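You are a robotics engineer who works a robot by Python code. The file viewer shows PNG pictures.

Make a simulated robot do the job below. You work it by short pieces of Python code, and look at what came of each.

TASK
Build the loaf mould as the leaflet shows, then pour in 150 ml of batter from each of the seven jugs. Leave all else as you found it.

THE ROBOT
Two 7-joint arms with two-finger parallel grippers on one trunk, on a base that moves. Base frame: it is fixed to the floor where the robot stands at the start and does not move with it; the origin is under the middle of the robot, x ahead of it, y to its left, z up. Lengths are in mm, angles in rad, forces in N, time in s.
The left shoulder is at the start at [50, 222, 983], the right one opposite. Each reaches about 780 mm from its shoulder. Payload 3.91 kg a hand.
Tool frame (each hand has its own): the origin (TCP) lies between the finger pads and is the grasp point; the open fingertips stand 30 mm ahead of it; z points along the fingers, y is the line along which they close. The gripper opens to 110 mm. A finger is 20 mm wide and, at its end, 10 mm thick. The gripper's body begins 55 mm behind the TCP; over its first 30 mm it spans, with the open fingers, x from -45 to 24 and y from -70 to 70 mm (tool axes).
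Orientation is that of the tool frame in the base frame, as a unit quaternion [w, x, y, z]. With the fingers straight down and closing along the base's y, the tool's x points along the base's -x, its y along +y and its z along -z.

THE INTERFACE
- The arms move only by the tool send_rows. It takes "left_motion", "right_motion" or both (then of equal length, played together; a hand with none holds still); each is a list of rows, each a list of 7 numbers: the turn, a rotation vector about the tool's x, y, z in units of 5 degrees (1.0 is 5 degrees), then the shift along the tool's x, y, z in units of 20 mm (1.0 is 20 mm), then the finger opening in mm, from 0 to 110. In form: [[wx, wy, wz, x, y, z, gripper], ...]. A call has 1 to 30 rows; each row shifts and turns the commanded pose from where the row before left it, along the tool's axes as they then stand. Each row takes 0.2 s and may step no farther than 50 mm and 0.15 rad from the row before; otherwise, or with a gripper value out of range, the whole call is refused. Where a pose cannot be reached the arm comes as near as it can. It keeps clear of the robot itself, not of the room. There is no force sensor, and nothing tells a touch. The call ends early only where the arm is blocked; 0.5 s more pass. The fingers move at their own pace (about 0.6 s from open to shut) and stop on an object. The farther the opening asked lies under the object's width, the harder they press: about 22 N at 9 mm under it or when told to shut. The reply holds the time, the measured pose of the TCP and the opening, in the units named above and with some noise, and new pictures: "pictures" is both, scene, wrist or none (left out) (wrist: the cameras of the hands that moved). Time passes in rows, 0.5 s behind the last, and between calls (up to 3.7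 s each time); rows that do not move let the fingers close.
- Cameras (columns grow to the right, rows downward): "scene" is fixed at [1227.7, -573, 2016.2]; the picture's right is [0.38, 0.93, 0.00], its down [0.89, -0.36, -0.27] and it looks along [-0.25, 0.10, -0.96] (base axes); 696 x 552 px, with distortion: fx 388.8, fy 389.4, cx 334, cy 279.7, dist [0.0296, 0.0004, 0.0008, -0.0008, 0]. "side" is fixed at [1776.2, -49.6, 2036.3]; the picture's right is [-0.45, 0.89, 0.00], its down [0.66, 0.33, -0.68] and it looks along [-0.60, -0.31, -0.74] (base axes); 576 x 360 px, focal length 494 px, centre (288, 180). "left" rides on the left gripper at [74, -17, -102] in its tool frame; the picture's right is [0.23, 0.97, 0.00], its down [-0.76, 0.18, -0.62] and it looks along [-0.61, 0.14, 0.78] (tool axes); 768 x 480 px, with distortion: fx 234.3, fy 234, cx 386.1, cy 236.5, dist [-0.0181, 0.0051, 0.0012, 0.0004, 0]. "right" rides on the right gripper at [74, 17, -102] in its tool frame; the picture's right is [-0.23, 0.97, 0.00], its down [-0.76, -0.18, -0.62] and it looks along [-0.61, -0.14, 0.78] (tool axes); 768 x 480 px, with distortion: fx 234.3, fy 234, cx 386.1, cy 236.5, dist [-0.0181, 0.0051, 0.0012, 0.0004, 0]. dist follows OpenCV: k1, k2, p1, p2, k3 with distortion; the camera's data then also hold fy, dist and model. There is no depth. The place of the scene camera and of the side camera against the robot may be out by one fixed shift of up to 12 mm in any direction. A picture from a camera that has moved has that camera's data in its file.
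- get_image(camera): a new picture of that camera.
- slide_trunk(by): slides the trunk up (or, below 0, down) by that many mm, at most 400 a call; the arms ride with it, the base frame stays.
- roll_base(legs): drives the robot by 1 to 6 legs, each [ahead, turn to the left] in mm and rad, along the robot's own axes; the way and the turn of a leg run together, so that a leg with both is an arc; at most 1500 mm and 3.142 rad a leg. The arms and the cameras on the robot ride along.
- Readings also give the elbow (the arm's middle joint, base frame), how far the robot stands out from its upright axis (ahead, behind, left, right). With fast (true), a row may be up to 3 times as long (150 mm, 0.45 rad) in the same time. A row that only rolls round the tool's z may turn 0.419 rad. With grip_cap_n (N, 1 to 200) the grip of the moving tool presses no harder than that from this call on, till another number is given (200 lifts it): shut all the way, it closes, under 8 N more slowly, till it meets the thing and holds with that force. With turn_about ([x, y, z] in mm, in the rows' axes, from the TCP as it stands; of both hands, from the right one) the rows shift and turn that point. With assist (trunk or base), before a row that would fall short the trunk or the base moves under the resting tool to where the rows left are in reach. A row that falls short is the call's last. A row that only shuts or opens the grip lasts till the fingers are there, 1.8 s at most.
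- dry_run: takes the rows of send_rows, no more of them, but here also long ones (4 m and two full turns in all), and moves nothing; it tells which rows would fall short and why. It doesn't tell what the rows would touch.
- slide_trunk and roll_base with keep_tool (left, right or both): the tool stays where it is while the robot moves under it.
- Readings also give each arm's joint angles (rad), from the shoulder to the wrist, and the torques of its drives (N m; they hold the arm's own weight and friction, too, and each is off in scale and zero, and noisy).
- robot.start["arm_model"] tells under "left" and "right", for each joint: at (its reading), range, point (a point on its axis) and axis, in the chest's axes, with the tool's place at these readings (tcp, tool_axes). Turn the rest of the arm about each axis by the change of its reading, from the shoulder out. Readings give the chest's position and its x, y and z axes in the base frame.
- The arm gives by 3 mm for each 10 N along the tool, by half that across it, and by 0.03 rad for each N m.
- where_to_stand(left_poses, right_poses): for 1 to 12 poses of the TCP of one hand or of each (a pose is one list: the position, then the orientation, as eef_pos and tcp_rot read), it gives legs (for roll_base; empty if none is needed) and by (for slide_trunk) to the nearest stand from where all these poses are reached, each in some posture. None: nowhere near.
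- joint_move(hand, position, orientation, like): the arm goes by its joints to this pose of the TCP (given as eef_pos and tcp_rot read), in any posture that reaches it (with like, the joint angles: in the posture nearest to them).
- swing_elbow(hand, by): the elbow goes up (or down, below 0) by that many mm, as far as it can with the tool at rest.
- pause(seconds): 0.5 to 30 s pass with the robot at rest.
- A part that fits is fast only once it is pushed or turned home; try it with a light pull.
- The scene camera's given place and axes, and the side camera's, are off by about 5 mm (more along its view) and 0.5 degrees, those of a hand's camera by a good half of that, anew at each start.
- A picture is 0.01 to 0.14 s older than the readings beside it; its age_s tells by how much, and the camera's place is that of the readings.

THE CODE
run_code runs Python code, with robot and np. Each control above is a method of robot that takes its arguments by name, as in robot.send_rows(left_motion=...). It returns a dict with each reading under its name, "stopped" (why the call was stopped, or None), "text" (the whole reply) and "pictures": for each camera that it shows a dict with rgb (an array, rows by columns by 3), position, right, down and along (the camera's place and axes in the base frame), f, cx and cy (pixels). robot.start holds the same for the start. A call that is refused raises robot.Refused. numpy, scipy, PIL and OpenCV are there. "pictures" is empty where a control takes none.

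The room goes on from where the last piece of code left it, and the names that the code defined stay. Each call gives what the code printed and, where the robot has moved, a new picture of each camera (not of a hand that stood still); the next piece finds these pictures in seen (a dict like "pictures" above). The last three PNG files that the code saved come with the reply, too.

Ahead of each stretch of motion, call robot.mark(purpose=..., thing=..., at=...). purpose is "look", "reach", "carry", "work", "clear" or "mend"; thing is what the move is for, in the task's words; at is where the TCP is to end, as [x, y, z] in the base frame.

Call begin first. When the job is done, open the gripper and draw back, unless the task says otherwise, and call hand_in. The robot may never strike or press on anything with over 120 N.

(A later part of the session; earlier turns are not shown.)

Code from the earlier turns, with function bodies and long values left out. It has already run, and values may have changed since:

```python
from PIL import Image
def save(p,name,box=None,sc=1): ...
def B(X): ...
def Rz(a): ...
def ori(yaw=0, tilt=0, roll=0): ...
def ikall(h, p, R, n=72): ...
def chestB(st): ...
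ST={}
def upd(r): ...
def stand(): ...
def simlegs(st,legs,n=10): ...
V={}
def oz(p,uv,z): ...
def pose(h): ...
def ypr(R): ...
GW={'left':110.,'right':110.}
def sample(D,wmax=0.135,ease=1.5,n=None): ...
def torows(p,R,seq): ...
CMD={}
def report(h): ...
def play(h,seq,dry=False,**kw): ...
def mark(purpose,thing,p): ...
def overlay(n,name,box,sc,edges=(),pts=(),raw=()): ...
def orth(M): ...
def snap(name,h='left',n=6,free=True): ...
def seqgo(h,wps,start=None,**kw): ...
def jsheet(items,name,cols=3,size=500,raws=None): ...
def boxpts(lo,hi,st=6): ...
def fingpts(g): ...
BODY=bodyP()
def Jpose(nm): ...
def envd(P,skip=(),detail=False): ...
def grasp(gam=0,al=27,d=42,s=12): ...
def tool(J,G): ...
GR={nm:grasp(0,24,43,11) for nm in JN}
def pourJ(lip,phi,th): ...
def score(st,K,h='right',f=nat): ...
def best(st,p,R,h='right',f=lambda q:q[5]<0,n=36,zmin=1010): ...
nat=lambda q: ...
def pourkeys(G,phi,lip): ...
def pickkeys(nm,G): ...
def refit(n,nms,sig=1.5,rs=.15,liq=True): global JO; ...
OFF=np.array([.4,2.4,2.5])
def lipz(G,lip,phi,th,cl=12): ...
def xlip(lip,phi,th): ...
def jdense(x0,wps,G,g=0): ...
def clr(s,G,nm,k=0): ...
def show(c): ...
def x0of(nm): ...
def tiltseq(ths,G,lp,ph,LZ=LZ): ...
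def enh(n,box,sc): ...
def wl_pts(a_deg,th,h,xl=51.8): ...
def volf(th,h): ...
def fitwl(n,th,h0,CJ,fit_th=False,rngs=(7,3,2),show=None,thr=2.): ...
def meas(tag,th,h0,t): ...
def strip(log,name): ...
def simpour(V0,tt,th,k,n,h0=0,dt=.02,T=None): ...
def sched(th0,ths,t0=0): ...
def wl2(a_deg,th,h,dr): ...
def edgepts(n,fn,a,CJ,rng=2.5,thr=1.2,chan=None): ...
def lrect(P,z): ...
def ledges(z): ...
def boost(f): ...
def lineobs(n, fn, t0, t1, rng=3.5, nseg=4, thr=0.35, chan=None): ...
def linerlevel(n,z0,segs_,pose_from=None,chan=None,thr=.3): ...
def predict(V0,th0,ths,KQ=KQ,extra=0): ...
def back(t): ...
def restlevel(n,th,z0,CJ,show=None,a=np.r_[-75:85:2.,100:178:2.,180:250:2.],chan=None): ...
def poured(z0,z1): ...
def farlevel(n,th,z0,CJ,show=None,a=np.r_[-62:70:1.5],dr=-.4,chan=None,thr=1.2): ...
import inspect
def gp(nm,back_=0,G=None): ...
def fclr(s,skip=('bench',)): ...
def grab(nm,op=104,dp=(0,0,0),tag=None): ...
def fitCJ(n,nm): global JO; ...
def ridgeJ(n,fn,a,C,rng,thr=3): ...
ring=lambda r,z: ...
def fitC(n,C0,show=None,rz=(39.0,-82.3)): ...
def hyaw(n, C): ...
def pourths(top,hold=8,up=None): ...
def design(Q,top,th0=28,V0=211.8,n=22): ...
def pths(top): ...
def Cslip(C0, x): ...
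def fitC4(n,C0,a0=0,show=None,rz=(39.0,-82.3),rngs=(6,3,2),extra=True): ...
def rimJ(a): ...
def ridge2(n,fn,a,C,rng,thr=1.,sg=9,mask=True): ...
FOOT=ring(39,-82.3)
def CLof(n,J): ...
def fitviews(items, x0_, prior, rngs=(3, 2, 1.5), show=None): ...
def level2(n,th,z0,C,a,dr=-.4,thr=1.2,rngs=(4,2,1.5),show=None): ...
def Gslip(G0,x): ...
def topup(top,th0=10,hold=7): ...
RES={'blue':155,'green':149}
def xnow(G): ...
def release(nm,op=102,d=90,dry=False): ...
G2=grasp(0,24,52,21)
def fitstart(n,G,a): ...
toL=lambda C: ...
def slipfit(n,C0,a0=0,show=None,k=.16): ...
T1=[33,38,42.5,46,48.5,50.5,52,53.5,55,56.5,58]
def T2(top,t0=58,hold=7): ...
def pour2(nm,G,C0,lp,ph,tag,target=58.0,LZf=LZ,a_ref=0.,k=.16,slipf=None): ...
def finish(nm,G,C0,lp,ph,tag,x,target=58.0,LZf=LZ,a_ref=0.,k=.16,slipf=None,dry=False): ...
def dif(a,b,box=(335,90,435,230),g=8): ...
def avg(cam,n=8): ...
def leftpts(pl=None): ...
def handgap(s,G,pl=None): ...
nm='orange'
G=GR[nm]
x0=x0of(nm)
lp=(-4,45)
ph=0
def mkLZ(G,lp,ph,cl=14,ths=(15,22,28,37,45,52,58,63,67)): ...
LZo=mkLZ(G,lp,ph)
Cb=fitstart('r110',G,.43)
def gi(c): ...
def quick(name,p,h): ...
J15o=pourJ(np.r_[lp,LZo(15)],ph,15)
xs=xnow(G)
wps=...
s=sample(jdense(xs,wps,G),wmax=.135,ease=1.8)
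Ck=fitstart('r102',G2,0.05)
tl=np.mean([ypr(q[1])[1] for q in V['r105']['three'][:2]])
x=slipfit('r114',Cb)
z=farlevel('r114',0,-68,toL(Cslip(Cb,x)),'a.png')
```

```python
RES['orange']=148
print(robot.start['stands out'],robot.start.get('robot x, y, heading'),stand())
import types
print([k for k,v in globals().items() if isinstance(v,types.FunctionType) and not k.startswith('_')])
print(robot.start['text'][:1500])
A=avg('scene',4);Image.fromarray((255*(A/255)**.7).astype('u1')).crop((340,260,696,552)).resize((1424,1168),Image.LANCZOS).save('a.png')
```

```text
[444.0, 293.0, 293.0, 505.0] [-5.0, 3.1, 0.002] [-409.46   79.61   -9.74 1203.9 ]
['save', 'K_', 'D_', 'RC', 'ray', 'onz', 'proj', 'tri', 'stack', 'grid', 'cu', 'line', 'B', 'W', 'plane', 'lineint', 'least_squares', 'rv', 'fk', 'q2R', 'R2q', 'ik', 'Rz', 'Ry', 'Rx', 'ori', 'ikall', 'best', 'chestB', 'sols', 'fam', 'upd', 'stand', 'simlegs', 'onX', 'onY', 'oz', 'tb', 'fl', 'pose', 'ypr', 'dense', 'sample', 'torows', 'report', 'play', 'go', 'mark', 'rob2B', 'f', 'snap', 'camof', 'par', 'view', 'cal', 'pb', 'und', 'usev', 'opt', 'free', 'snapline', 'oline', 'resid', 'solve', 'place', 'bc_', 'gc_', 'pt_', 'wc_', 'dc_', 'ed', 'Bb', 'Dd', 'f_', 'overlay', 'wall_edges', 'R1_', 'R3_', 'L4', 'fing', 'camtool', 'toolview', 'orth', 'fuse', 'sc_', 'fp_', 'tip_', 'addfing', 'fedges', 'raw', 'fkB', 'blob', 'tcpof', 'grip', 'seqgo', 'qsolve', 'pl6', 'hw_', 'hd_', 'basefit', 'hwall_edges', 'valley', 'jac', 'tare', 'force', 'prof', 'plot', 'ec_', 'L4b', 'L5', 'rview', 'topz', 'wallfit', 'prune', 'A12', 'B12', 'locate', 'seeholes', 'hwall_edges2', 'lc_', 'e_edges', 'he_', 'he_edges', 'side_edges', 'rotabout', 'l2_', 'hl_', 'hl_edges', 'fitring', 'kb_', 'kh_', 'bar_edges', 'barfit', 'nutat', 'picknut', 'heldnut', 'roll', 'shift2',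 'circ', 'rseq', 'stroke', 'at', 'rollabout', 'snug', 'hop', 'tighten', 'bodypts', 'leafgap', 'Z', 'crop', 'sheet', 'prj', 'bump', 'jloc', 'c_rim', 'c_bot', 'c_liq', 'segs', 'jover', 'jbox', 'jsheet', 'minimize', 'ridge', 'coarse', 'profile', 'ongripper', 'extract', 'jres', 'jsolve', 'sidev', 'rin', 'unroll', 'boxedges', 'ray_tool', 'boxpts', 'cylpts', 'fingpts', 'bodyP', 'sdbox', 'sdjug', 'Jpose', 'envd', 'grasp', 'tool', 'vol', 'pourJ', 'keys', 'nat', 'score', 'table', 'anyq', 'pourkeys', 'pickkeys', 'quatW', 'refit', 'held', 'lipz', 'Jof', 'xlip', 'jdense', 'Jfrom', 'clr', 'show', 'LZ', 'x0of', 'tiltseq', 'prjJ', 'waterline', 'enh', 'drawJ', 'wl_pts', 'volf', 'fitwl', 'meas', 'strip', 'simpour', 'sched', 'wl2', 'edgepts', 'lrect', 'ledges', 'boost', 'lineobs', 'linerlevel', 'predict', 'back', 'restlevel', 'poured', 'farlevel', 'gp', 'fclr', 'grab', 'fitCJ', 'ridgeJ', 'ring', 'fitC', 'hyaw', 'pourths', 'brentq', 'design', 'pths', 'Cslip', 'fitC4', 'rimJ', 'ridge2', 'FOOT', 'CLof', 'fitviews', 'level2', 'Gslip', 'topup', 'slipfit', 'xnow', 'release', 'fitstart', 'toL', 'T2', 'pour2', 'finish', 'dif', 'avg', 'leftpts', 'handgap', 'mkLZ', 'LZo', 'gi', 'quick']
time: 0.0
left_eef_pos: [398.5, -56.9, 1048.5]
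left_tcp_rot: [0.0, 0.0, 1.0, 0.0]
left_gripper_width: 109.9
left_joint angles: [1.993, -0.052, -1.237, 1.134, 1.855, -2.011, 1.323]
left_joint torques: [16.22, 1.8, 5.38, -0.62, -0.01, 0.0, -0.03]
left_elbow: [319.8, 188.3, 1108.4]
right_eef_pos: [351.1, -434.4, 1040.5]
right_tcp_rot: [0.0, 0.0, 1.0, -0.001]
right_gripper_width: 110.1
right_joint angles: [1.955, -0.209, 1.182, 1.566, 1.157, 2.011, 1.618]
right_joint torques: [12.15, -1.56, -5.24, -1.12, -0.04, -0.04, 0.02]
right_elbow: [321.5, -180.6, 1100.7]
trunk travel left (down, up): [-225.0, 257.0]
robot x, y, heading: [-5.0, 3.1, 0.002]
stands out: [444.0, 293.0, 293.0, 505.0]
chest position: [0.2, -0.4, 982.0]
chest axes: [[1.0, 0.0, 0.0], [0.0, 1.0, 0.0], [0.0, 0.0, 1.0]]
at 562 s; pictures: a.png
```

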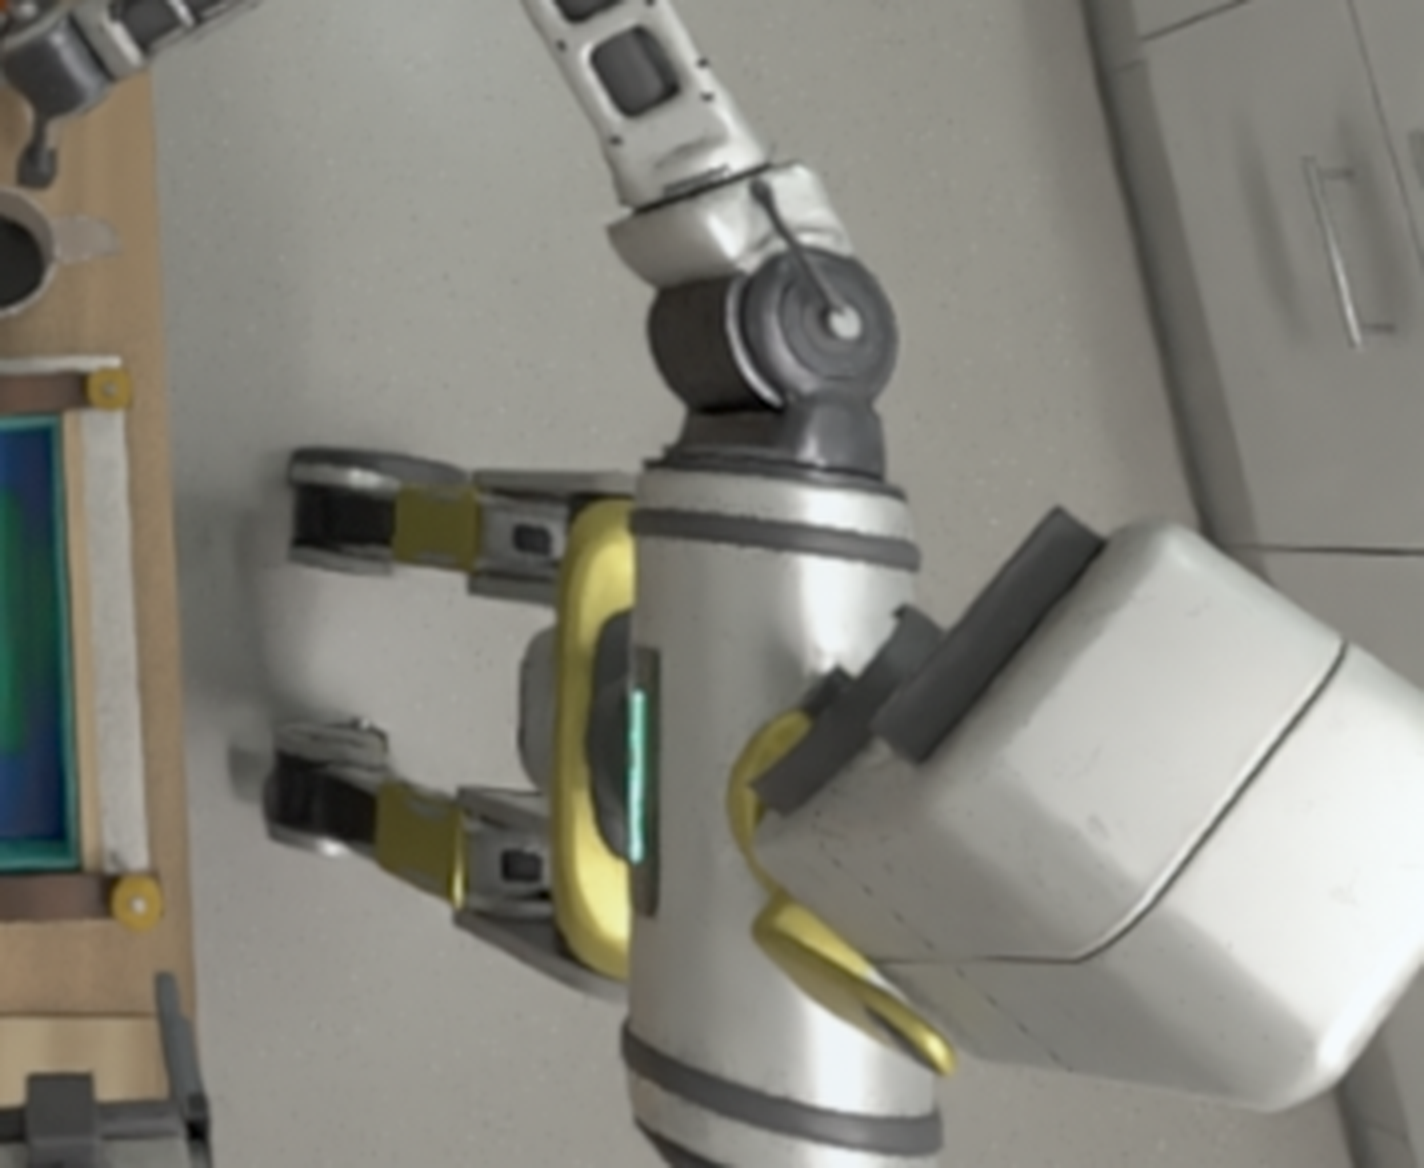

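```python
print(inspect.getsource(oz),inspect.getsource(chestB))
print({k:(GR[k][0].round(1),ypr(GR[k][1]).round(1)) for k in GR})
G12=grasp(0,12,47,6)
cands={'purple':[G2],'red':[G2,grasp(0,16,53,18),grasp(0,10,53,16)],'yellow':[grasp(45,12,47,6)]}
for Y in(-130,-160,-190):
    for hd in(-5,10,25,35):
        st=np.array([-416,Y,hd,1203.])
        print(Y,hd,{k:[round(score(st,pickkeys(k,g)),2) for g in v] for k,v in cands.items()},'pour',[round(score(st,pourkeys(G2,ph_,(0,-70))),2) for ph_ in(90,55,20)],[round(score(st,pourkeys(cands['yellow'][0],ph_,(0,-70))),2) for ph_ in(-90,-45,0)])
```

```text
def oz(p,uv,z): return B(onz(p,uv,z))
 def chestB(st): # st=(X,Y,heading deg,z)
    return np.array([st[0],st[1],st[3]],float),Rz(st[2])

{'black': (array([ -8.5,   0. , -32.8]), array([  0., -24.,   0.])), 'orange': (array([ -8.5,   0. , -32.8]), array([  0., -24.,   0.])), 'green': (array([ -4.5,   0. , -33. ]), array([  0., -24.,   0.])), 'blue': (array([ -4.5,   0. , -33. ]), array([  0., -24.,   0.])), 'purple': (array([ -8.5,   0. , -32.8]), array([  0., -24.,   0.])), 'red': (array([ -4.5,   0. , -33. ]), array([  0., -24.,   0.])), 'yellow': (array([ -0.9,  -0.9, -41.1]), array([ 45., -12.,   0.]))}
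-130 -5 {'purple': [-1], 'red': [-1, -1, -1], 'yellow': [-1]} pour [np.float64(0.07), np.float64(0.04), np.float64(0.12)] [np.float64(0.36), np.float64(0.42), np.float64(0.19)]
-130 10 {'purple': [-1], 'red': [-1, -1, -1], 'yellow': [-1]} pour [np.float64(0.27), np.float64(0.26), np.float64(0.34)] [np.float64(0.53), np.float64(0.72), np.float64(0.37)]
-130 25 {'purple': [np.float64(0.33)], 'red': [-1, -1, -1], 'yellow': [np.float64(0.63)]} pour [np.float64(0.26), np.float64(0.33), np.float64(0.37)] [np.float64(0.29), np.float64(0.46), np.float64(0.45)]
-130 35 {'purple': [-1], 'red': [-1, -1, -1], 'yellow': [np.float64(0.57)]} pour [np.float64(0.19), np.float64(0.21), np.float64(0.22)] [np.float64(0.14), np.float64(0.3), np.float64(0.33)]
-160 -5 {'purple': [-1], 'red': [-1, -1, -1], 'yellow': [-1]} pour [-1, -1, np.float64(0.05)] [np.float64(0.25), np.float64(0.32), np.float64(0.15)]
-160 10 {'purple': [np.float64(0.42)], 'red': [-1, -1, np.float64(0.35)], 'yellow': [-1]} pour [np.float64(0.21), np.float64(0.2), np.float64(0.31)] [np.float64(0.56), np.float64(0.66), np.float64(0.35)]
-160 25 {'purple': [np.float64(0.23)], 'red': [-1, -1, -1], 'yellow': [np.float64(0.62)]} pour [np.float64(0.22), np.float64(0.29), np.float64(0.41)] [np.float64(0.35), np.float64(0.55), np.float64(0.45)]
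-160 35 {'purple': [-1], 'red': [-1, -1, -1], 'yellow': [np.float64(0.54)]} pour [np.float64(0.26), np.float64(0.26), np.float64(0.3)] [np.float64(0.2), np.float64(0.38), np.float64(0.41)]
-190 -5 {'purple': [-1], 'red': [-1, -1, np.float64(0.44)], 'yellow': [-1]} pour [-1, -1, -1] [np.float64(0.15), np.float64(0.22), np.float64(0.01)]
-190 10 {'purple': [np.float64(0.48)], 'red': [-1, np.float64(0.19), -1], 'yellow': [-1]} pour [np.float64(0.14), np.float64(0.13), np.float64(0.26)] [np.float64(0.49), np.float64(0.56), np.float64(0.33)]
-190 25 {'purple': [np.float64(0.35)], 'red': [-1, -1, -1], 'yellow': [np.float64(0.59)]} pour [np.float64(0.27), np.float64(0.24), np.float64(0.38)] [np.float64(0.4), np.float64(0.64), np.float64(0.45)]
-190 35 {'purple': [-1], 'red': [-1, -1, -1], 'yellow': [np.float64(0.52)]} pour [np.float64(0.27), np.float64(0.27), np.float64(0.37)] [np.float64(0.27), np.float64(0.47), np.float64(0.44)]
at 562 s; pictures: none, as the robot has not moved
```

```python
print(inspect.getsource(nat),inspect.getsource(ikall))
def sc2(st,K,f=nat,n=72):
    o=[]
    for p,R in K:
        b=best(st,p,R,'right',f,n=n);o.append(-1 if b is None else round(float(b[0]),2))
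    return o
G10=grasp(0,10,53,16);G16=grasp(0,16,53,18)
for Y in(-175,-200,-225):
    for hd in(5,12,20):
        st=np.array([-414,Y,hd,1203.])
        print(Y,hd,'red24',sc2(st,pickkeys('red',G2)),'16',sc2(st,pickkeys('red',G16)),'10',sc2(st,pickkeys('red',G10)),'purple',sc2(st,pickkeys('purple',G2)),'pour',[sc2(st,pourkeys(G16,ph_,(0,-75))) for ph_ in(90,20)],'yel',sc2(st,pickkeys('yellow',GR['yellow'])))
```

```text
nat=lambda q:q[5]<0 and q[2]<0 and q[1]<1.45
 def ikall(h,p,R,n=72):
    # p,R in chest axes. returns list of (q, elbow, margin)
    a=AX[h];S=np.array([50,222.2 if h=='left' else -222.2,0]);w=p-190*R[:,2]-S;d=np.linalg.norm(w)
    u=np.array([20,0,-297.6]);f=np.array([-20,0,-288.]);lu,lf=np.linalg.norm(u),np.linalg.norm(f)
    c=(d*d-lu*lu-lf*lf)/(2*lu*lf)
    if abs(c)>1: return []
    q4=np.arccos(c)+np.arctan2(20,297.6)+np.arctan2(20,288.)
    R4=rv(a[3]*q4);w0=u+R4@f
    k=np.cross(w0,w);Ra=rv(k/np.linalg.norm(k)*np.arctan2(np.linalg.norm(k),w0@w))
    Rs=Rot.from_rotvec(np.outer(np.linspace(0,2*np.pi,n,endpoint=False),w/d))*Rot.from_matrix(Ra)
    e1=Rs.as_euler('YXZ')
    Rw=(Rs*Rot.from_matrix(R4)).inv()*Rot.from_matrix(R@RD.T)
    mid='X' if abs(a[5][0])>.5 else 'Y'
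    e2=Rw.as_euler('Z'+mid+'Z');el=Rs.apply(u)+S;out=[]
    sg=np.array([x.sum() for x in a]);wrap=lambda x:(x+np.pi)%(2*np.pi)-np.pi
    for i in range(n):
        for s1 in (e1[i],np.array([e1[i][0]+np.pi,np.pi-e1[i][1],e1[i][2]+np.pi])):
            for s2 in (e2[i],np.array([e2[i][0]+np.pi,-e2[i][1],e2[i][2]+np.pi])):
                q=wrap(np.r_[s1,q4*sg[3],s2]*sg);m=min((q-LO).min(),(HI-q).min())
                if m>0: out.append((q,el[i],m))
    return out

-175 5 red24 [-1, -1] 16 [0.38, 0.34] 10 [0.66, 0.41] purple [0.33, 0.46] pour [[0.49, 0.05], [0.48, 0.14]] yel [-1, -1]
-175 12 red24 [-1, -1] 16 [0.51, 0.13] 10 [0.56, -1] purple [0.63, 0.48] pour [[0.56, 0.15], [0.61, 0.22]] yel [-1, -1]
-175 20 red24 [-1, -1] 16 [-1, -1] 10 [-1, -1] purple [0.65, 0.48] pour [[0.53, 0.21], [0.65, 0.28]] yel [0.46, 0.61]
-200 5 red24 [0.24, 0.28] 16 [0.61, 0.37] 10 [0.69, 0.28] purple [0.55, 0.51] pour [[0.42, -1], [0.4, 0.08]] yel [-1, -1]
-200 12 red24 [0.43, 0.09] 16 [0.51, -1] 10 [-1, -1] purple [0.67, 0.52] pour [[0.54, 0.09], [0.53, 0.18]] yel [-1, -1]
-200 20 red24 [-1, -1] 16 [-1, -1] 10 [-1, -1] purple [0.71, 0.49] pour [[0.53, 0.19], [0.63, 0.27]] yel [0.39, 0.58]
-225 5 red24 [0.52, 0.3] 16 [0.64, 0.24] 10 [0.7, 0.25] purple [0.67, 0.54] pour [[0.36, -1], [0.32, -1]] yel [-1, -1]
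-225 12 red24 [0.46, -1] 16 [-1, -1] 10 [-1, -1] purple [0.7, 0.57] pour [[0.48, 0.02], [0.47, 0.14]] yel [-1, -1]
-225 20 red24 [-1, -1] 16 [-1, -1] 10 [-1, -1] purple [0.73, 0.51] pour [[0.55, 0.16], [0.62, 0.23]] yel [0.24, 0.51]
at 562 s; pictures: none, as the robot has not moved
```

```python
ps=gi('scene')
print('cabinet foot',[oz(ps,uv,0).round() for uv in((630,355),(609,262),(575,20))])
print('rack',[oz(ps,uv,0).round() for uv in((346,62),(483,60))])
print('shelf boxes side', )
def pathmargin(st,seq,step=2):
    return [(-1 if b is None else round(float(b[0]),2)) for b in [best(st,x[0]+OFF,x[1],'right',nat,n=72) for x in seq[::step]+[seq[-1]]]]
for X,Y,hd in((-418,-182,9),(-418,-190,8),(-418,-190,11)):
    st=np.array([X,Y,hd,1203.]);print(X,Y,hd,sc2(st,[tool((Jpose('red')[0]+[0,0,h_],Jpose('red')[1]),G16) for h_ in(0,50,100)]+[gp('red',85,G16)]))
    for ph_,ly in((90,-85),(55,-85),(20,-85),(0,-70),(0,-90)):
        zs=[lipz(G16,(0,ly),ph_,t,14) for t in(15,28,48,67)];print('   ',ph_,ly,zs,sc2(st,[tool(pourJ((0,ly,z),ph_,t),G16) for t,z in zip((15,28,48,67),zs)]))
p,R=gp('red',0,G16);print(G16[0],envd(p+OFF+np.vstack([BODY,fingpts(104)])@R.T,('bench',),True))
```

```text
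cabinet foot [array([-1477.,  -195.,     0.]), array([-1482.,  -685.,     0.]), array([-1602., -2314.,     0.])]
rack [array([ -119., -2050.,     0.]), array([ -981., -2033.,     0.])]
shelf boxes side
-418 -182 9 [0.53, 0.48, 0.35, 0.26]
    90 -85 [np.float64(1078.0), np.float64(1071.0), np.float64(1050.0), np.float64(1020.0)] [0.66, 0.55, 0.29, 0.04]
    55 -85 [np.float64(1091.0), np.float64(1082.0), np.float64(1066.0), np.float64(1042.0)] [0.68, 0.56, 0.29, -1]
    20 -85 [np.float64(1090.0), np.float64(1081.0), np.float64(1066.0), np.float64(1042.0)] [0.6, 0.54, 0.34, 0.05]
    0 -70 [np.float64(1071.0), np.float64(1059.0), np.float64(1034.0), np.float64(1009.0)] [0.5, 0.5, 0.45, 0.23]
    0 -90 [np.float64(1094.0), np.float64(1082.0), np.float64(1057.0), np.float64(1029.0)] [0.56, 0.55, 0.43, 0.22]
-418 -190 8 [0.6, 0.48, 0.36, 0.38]
    90 -85 [np.float64(1078.0), np.float64(1071.0), np.float64(1050.0), np.float64(1020.0)] [0.65, 0.52, 0.26, 0.0]
    55 -85 [np.float64(1091.0), np.float64(1082.0), np.float64(1066.0), np.float64(1042.0)] [0.66, 0.52, 0.25, -1]
    20 -85 [np.float64(1090.0), np.float64(1081.0), np.float64(1066.0), np.float64(1042.0)] [0.57, 0.52, 0.32, 0.02]
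    0 -70 [np.float64(1071.0), np.float64(1059.0), np.float64(1034.0), np.float64(1009.0)] [0.45, 0.45, 0.41, 0.21]
    0 -90 [np.float64(1094.0), np.float64(1082.0), np.float64(1057.0), np.float64(1029.0)] [0.51, 0.51, 0.44, 0.21]
-418 -190 11 [0.6, 0.34, 0.18, 0.38]
    90 -85 [np.float64(1078.0), np.float64(1071.0), np.float64(1050.0), np.float64(1020.0)] [0.66, 0.54, 0.3, 0.05]
    55 -85 [np.float64(1091.0), np.float64(1082.0), np.float64(1066.0), np.float64(1042.0)] [0.67, 0.57, 0.3, -1]
    20 -85 [np.float64(1090.0), np.float64(1081.0), np.float64(1066.0), np.float64(1042.0)] [0.62, 0.56, 0.35, 0.06]
    0 -70 [np.float64(1071.0), np.float64(1059.0), np.float64(1034.0), np.float64(1009.0)] [0.51, 0.51, 0.46, 0.24]
    0 -90 [np.float64(1094.0), np.float64(1082.0), np.float64(1057.0), np.float64(1029.0)] [0.57, 0.56, 0.45, 0.25]
[ -4.96   0.   -35.7 ] {'wall': np.float64(302.66558628869916), 'shelf': np.float64(253.56689615794787), 'mould': np.float64(605.0379927191066), 'leaf': np.float64(576.9091601966536), 'cloth': np.float64(17.961343310961126), 'black': np.float64(60.0), 'orange': np.float64(60.0), 'green': np.float64(60.0), 'blue': np.float64(60.0), 'purple': np.float64(60.0), 'red': np.float64(7.572190911444579), 'yellow': np.float64(60.0)}
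at 562 s; pictures: none, as the robot has not moved
```

```python
def play2(sl,sr,dry=False):
    n=max(len(sl),len(sr));sl=sl+[sl[-1]]*(n-len(sl));sr=sr+[sr[-1]]*(n-len(sr))
    kw=dict(left_motion=torows(*CMD['left'],sl),right_motion=torows(*CMD['right'],sr))
    if dry: print(n,robot.dry_run(**kw)['text']);return
    r=upd(robot.send_rows(**kw))
    for h,q in(('left',sl),('right',sr)): CMD[h]=q[-1][:2];GW[h]=q[-1][2];report(h)
    if r['stopped'] or 'short' in r['text']: print('!!',r['text']);raise RuntimeError('stopped')
p0,R0=CMD['right']
sr=[(p0,R0,102)]*2+seqgo('right',[(p0-95*R0[:,2],R0,102,30,25),(np.array([-55,-385,1085.]),ori(-45,18),104,36,0)],start=(p0,R0,102),ease=1.3)
pl,Rl=CMD['left'];Rh=Rz(stand()[2])
sl=[(pl,Rl,110)]*2+seqgo('left',[(pl+Rh@[-70,130,0],Rz(20)@Rl,110,24,0)],ease=2)
show(fclr(sr));print(len(sl),len(sr));play2(sl,sr,dry=True)
mark('clear','orange jug',sr[-1][0]);play2(sl,sr)
print(ST['stands out'],B(ST['left_elbow']),B(ST['right_elbow']))
st=stand();goal=np.array([-418,-186,10.]);d=goal[:2]-st[:2];hd=np.degrees(np.arctan2(d[1],d[0]))
legs=[[0,float(np.radians(hd-st[2]))],[float(np.linalg.norm(d)),0],[0,float(np.radians(goal[2]-hd))]];print(legs)
P_=simlegs(st,legs,12)
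pts=np.vstack([leftpts(),CMD['right'][0]+np.vstack([BODY,fingpts(104)])@CMD['right'][1].T]+[B(ST[h+'_elbow'])+boxpts((-60,-60,-60),(60,60,60),30) for h in('left','right')])
loc=(pts-[st[0],st[1],0])@Rz(st[2]);show([envd(loc@Rz(np.degrees(h_)).T+[x_,y_,0]) for x_,y_,h_ in P_])
```

```text
5bl 5bl 7or 7or 11or 35or 53or 60bl 60bl 60bl 60bl
11 11
11 every row is in reach
left pos [ -61.6  324.5 1134.8] ypr [-69.66 -30.02   0.03] grip 109.6 q [1.67, 1.74, -1.26, 2.3, 2.06, -1.4, -0.43] trq [3.88, -1.22, 5.26, -1.42, 0.12, 0.33, -0.02]
   err [-0.63 -0.49 -0.2 ] roterr [-0.01 -0.03  0.35] chest [-409.9   81.4 1203.9]
right pos [ -55.2 -384.4 1084.8] ypr [-44.86 -17.9   -0.03] grip 103.5 q [2.06, 1.34, -1.92, 1.93, 1.43, -1.54, 1.19] trq [8.96, -5.19, 6.25, -0.3, -0.32, -0.01, 0.08]
   err [-0.18  0.6  -0.2 ] roterr [0.05 0.09 0.13] chest [-409.9   81.4 1203.9]
[479.0, 293.0, 582.0, 572.0] [-302.03  590.3  1208.5 ] [-367.94 -441.24 1238.7 ]
[[0, -1.4328812476333175], [265.7499966167693, 0], [0, 1.7774522775819463]]
60bl 60bl 60bl 60bl 60bl 53sh 47sh 47sh 51sh 60bl 59le 57le 60bl 60bl 60bl 60bl 60bl 60bl 60bl 60bl 60bl 60bl 60bl 60bl 60bl 60bl 60bl 59sh 53sh 54sh 60bl 60bl 60bl 60bl 60bl 60bl 60bl
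at 565 s; pictures: scene, right, left, side
```

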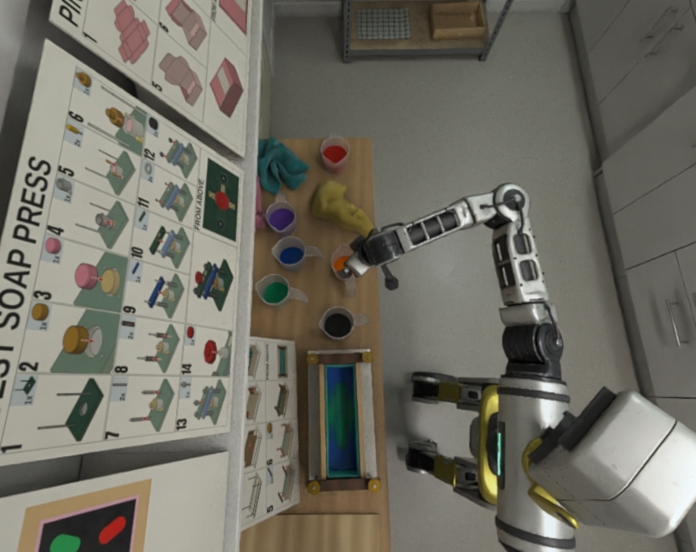

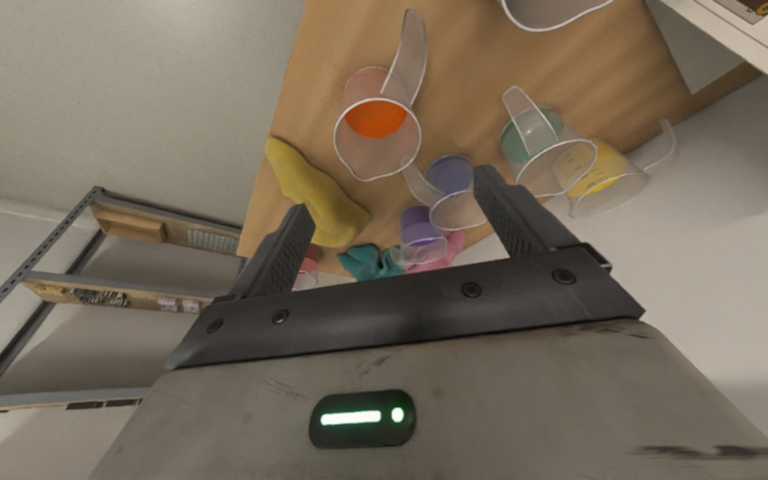

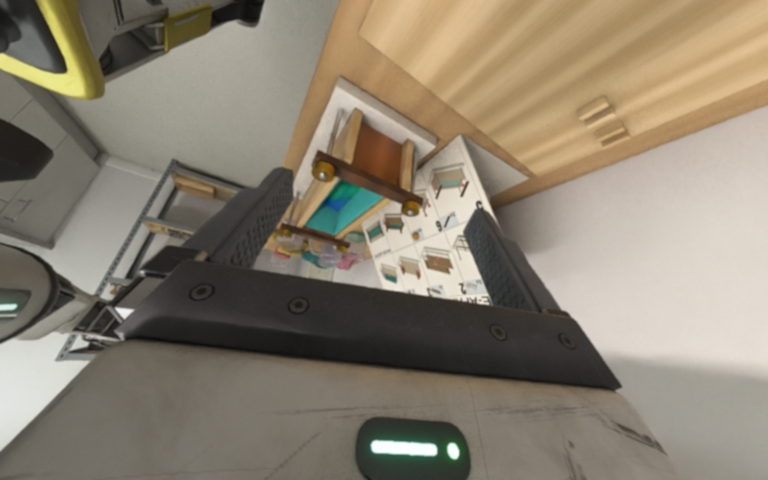

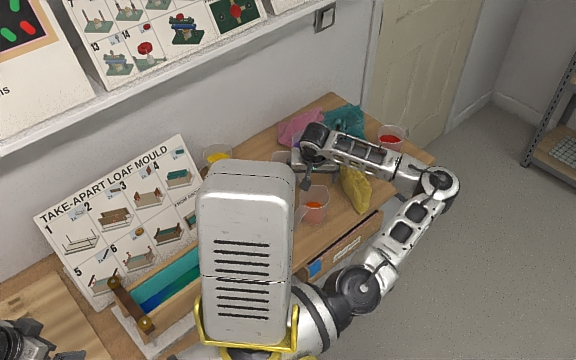

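```python
mark('reach','red jug',gp('red',0,G16)[0])
r=upd(robot.roll_base(legs=legs));print(r['stopped'],r['text'][:100]);CMD.clear();print(stand());report('left');report('right')
print([l for l in r['text'].split('\n') if 'joint' not in l][8:])
```

```text
None time: 574.4
left_eef_pos: [1498.9, -479.8, 1135.0]
left_tcp_rot: [0.04, 0.954, 0.147, -0.257]
left_g
[-424.85 -187.2     7.96 1203.2 ]
left pos [-165.8  148.5 1135. ] ypr [-52.03 -30.16   0.05] grip 109.6 q [1.67, 1.74, -1.26, 2.3, 2.06, -1.4, -0.43] trq [3.77, -1.14, 5.62, -1.08, 0.24, 0.4, -0.03]
right pos [  56.7 -524.8 1086.5] ypr [-27.4  -17.84  -0.09] grip 103.5 q [2.06, 1.33, -1.91, 1.93, 1.43, -1.55, 1.19] trq [8.34, -4.17, 5.96, 0.04, -0.25, 0.1, 0.01]
['right_elbow: [749.7, -138.6, 1238.2]', 'trunk travel left (down, up): [-445.0, 38.0]', 'robot x, y, heading: [1275.0, -119.7, -1.789]', 'stands out: [479.0, 293.0, 582.0, 571.0]', 'chest position: [1274.8, -121.6, 1203.2]', 'chest axes: [[-0.2171, -0.9761, 0.0001], [0.9761, -0.2171, 0.0001], [-0.0001, 0.0001, 1.0]]']
at 574 s; pictures: scene, right, left, side
```

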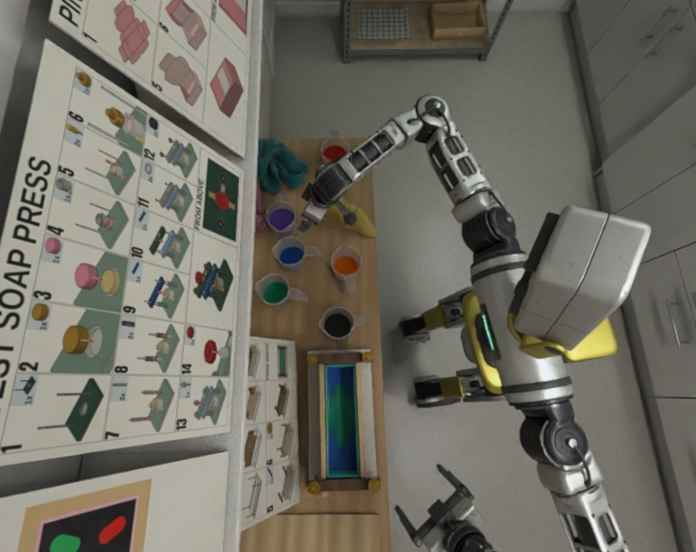

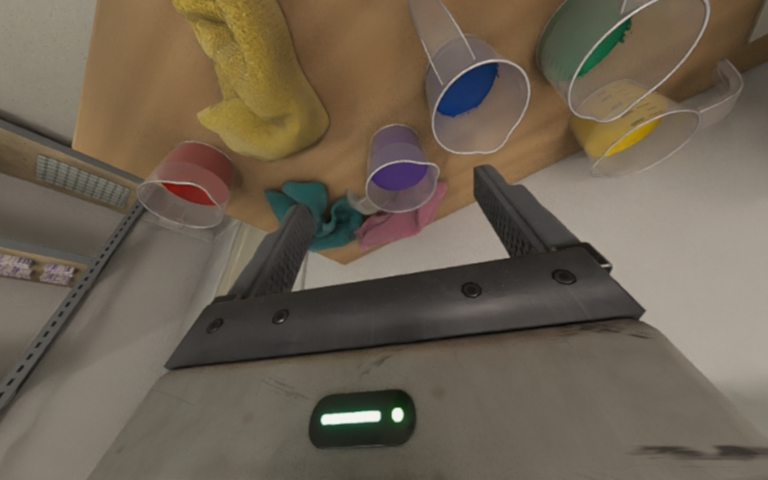

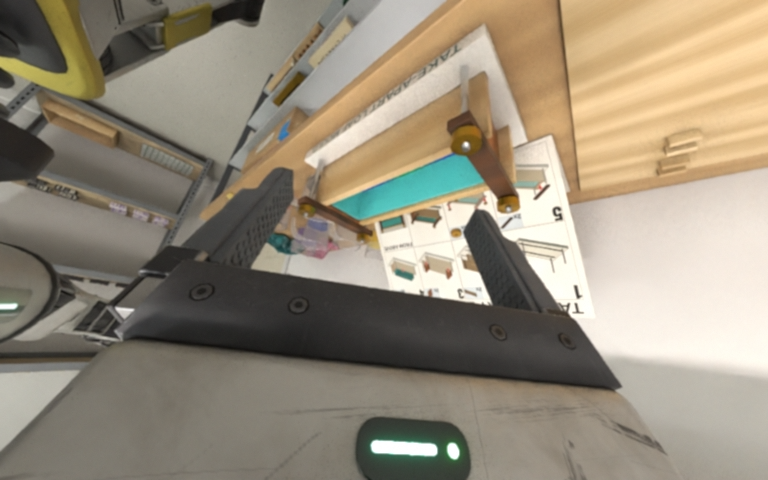

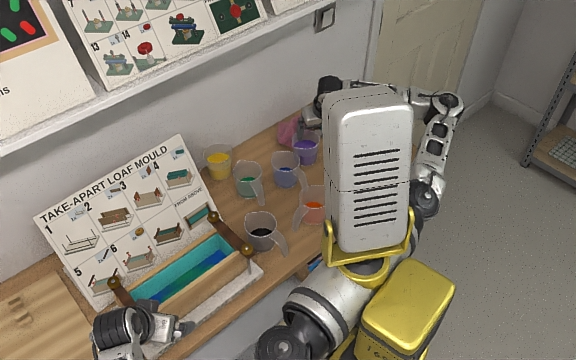

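```python
CMD['right']=pose('right');CMD['left']=pose('left')
snap('r115','right',8,free=False)
m_=V['r115']['three'];CMD['right']=((m_[0][0]+m_[1][0])/2,orth(m_[0][1]+m_[1][1]))
refit('r115',['purple','red','blue','green','yellow'],sig=2.5,liq=False)
jsheet([('r115',k) for k in('purple','red','blue','green','yellow')],'a.png',3,550)
overlay('r115','b.png',(320,100,480,280),7)
pg,Rg=gp('red',0,G16)
s=seqgo('right',[(np.r_[15,-730,1075.],ori(45,17),104,42,90),(pg-88*Rg[:,2],Rg,104,36,0)],ease=1.8);show(fclr(s));print(pathmargin(stand(),s));play('right',s+[(pg-44*Rg[:,2],Rg,104),(pg,Rg,104)],dry=True)
```

```text
r115 read-cmd [0. 0. 0.] cam-cmd [-0.63  1.28  0.23] rot [-0.03 -0.06  0.04]
r115 tcp-cmd [0.13 3.81 1.69] [-0.13  0.11  0.05]
60bl 60bl 60bl 60bl 60bl 60bl 60bl 60bl 60bl 60bl 60bl 60bl 60bl 58re 44re 31re 24re 23re
[0.48, 0.33, -1, -1, -1, -1, -1, 0.28, 0.37, 0.29]
20 rows every row is in reach
at 574 s; pictures: scene, side, a.png, b.png
```

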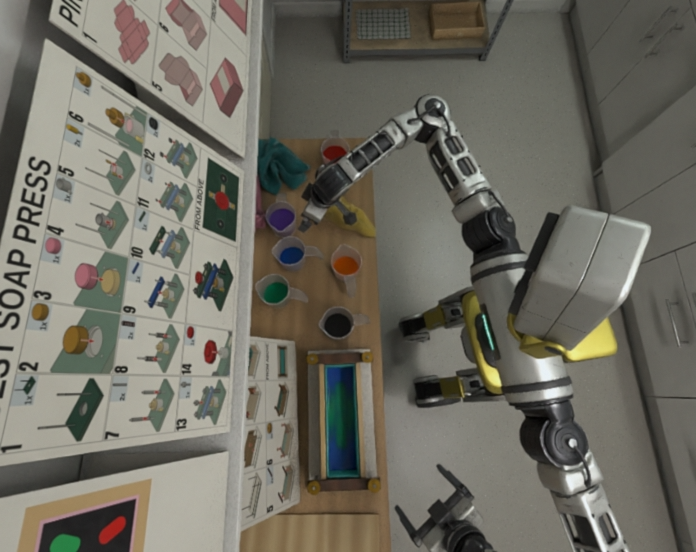

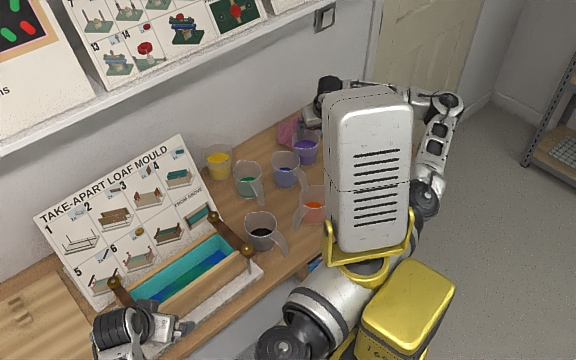

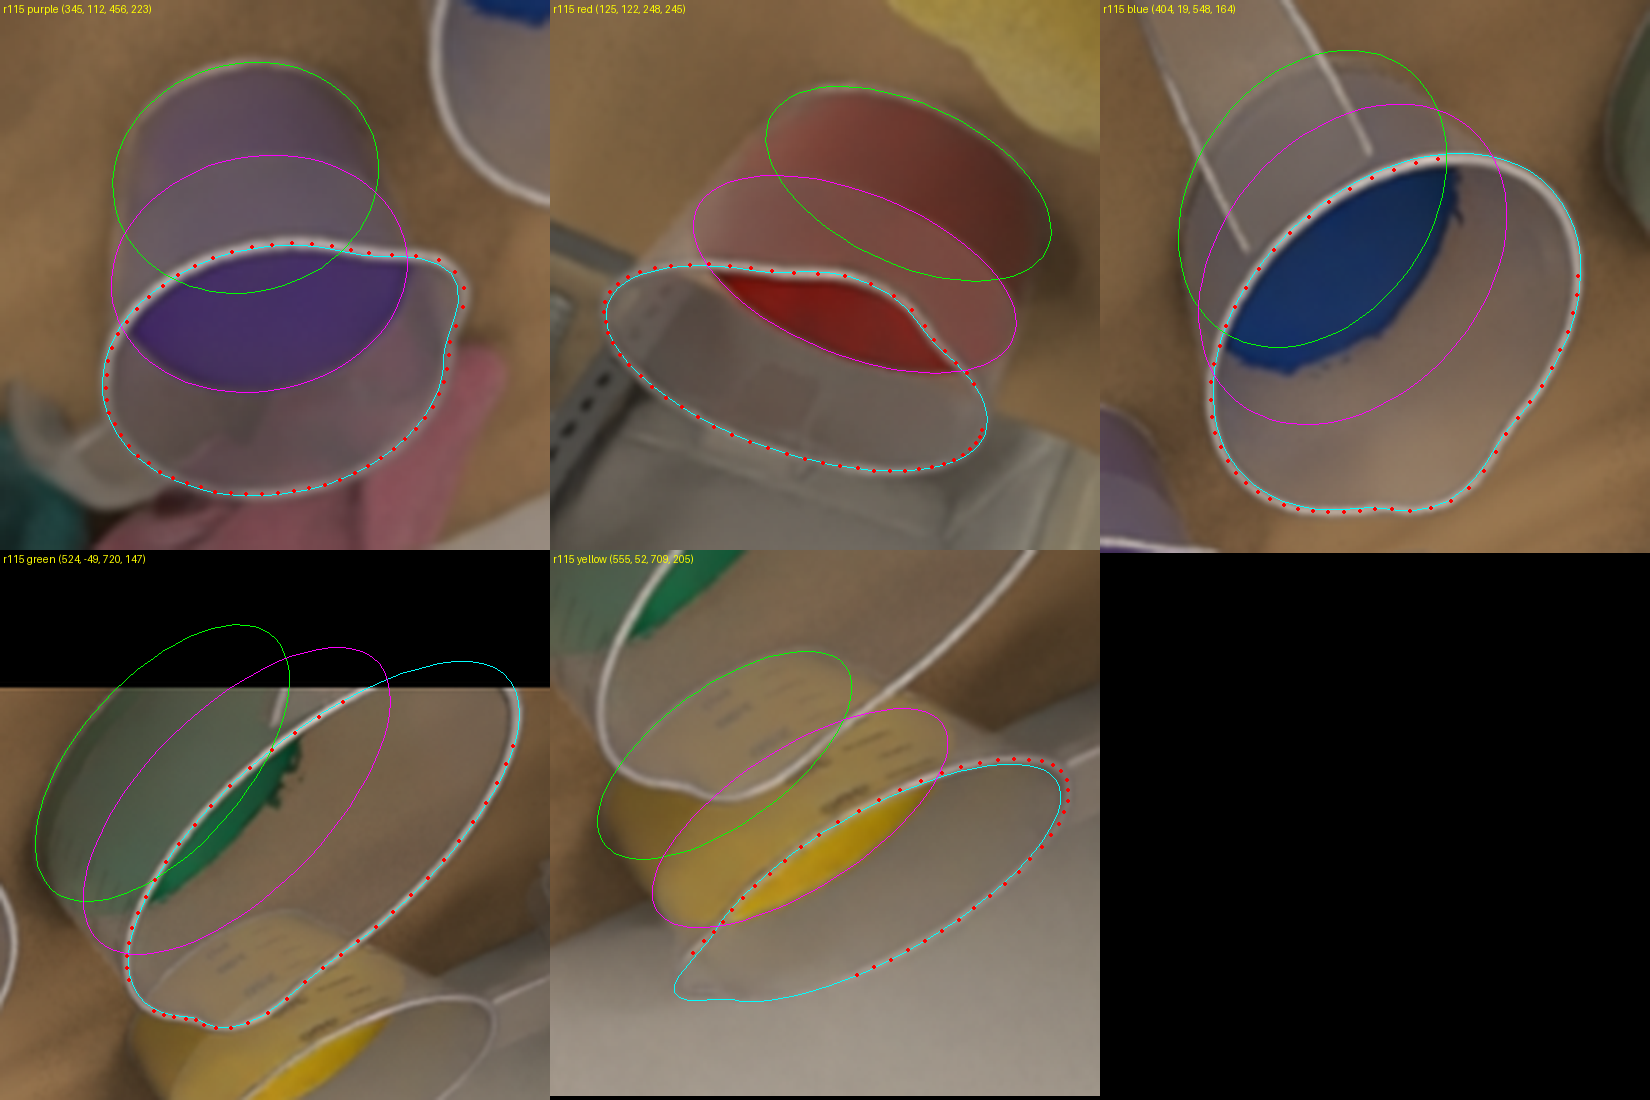

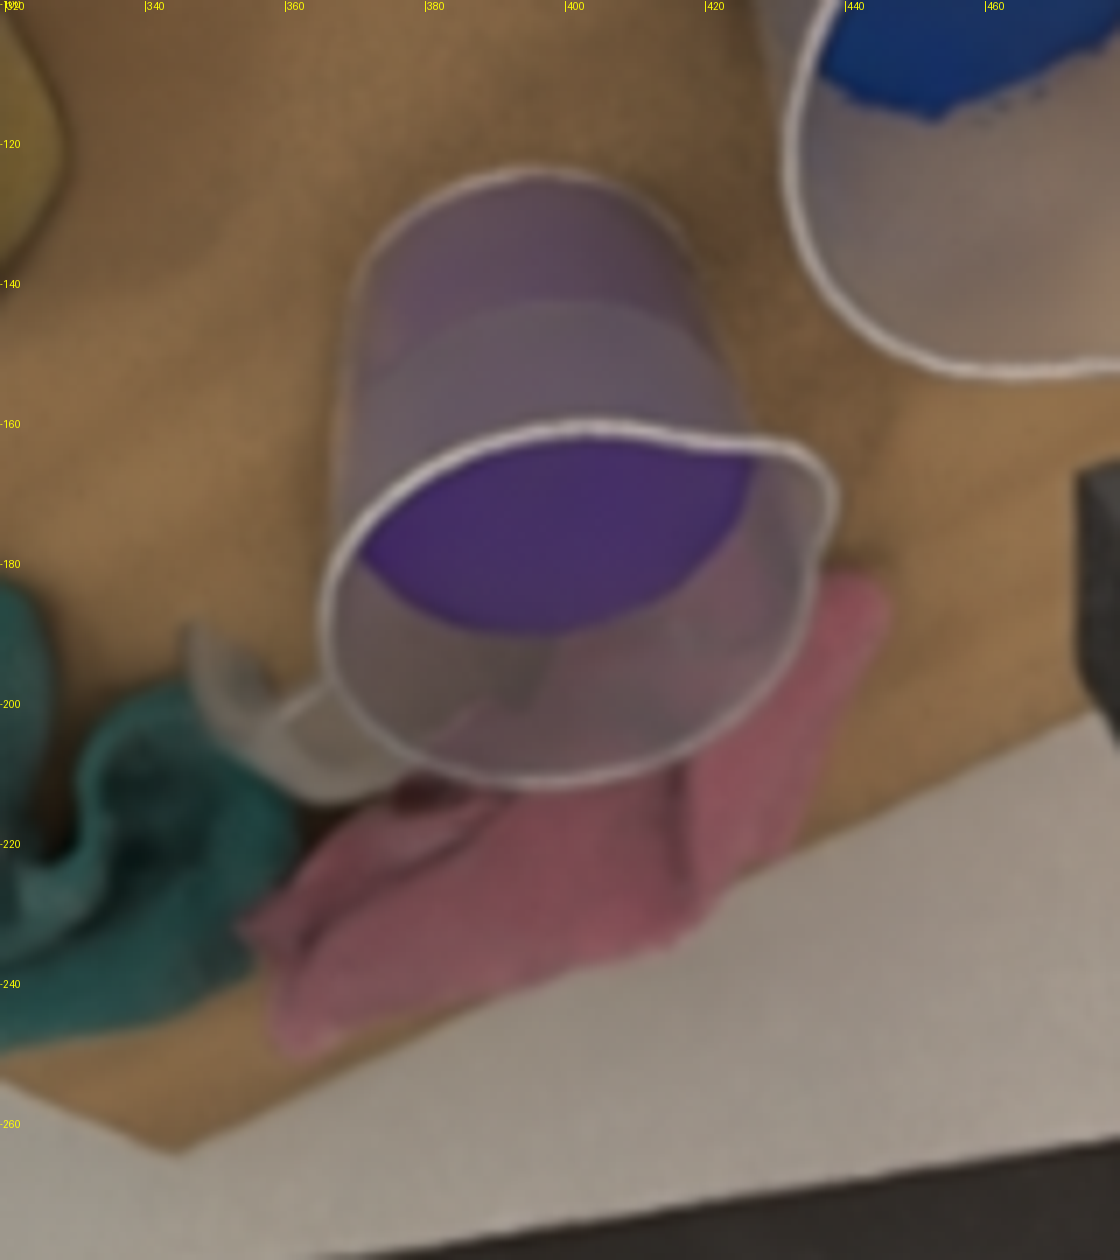

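```python
for wp in (np.r_[50,-700,1030.],np.r_[70,-690,1020.]):
    s=seqgo('right',[(wp,ori(35,17),104,42,90),(pg-88*Rg[:,2],Rg,104,36,0)],ease=1.8);show(fclr(s));print(pathmargin(stand(),s))
nm='red';GR['red']=G=G16;x0=x0of(nm);lp=(-4,-62);ph=0;LZr=mkLZ(G,lp,ph)
wps=[(x0+[10,10,100,-4,0],24,50),(np.r_[40,-520,1070,45,0],42,100),(np.r_[-30,-230,1135,8,4],42,70),(np.r_[-55,-90,1112,0,16],36,30),(xlip(np.r_[lp,LZr(28)],ph,28),26,0)]
sc=sample(jdense(x0,wps,G),wmax=.125,ease=2.5);print(len(sc));show(clr(sc,G,nm));print(pathmargin(stand(),sc))
sp=tiltseq(T1+T2(66.8),G,lp,ph,LZr);print(pathmargin(stand(),sp,4),min(handgap(sp+sc,G)))
print(robot.dry_run(right_motion=torows(*CMD['right'],s[2::3]+[s[-1],(pg,Rg,104)]+sc[2::3]+[sc[-1]]+sp[2:18:3]))['text'])
```

```text
60bl 60bl 60bl 60bl 60bl 60bl 60bl 60bl 60bl 60bl 60bl 53re 39re 32re 27re 22re 21re 23re
[0.48, 0.42, 0.44, -1, -1, -1, 0.37, 0.44, 0.37, 0.29]
60bl 60bl 60bl 60bl 60bl 60bl 60bl 60bl 60bl 60bl 60bl 53re 35re 28re 24re 21re 20re 23re
[0.48, 0.57, 0.44, 0.49, 0.49, 0.5, 0.43, 0.44, 0.37, 0.29]
[np.float64(1069.0), np.float64(1064.0), np.float64(1059.0), np.float64(1047.0), np.float64(1031.0), np.float64(1022.0), np.float64(1014.0), np.float64(1008.0), np.float64(1003.0)]
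26
15cl 16cl 15cl 12cl 28cl 42cl 45cl 49cl 52cl 56cl 57bl 48or 54or 60bl 60bl 60gr 60gr 60or 54mo 37mo 33mo 26mo 17mo 15mo 17mo 14mo
[0.53, 0.52, 0.43, -1, -1, 0.49, 0.47, 0.34, 0.32, 0.41, 0.59, 0.55, 0.45, 0.44]
[0.43, 0.39, 0.35, 0.27, 0.21, 0.21, 0.39, 0.44, 0.44] 119
every row is in reach
at 574 s; pictures: scene, side
```

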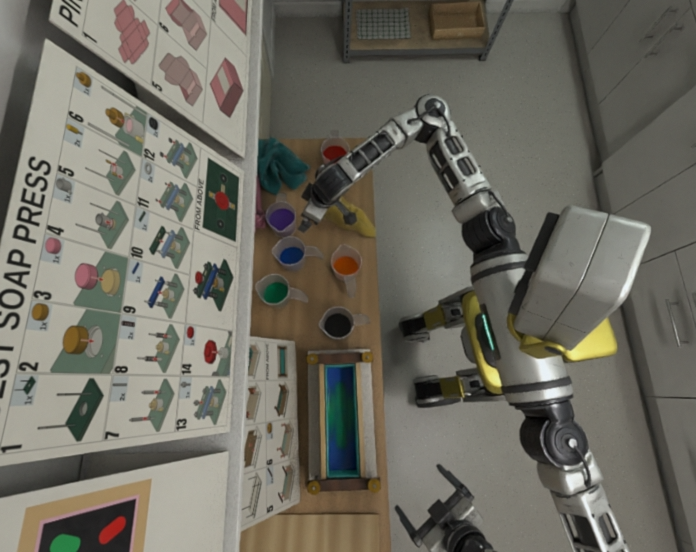

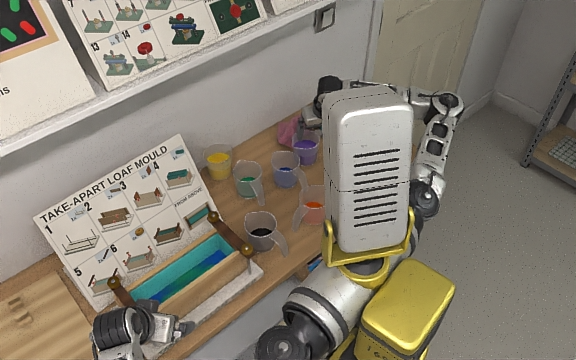

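```python
GR['red']=G=grasp(0,16,63,28.4);print(G[0]);pg,Rg=gp('red')
s=seqgo('right',[(np.r_[70,-690,1020.],ori(35,17),104,42,90),(pg-84*Rg[:,2],Rg,104,36,0)],ease=1.8);show(fclr(s))
mark('reach','red jug',pg);play('right',s)
snap('r116','right',8,free=False);t_,Rt_=refit('r116',['red'],sig=2.5);jsheet([('r116','red')],'a.png',1,800)
```

```text
[ -7.83   0.   -35.7 ]
60bl 60bl 60bl 60bl 60bl 60bl 60bl 60bl 60bl 60bl 60bl 52re 33re 25re 21re 17re 18re 20re
right pos [  -9.1 -829.3  988.1] ypr [ 91.3  -16.02  -0.21] grip 103.5 q [1.55, 1.2, -1.99, 0.23, 2.18, -1.68, -2.45] trq [7.54, -0.62, 1.5, -1.61, 0.15, -0.3, 0.03]
   err [-0.06 -0.39 -0.75] roterr [ 0.02 -0.21 -0.01] chest [-422.1 -187.5 1204.8]
r116 read-cmd [-0.06 -0.39 -0.75] cam-cmd [ 0.4   1.3  -0.56] rot [ 0.06 -0.25 -0.01]
r116 tcp-cmd [0.66 3.89 0.97] [ 0.09 -0.21 -0.  ]
at 578 s; pictures: scene, right, side, a.png
```

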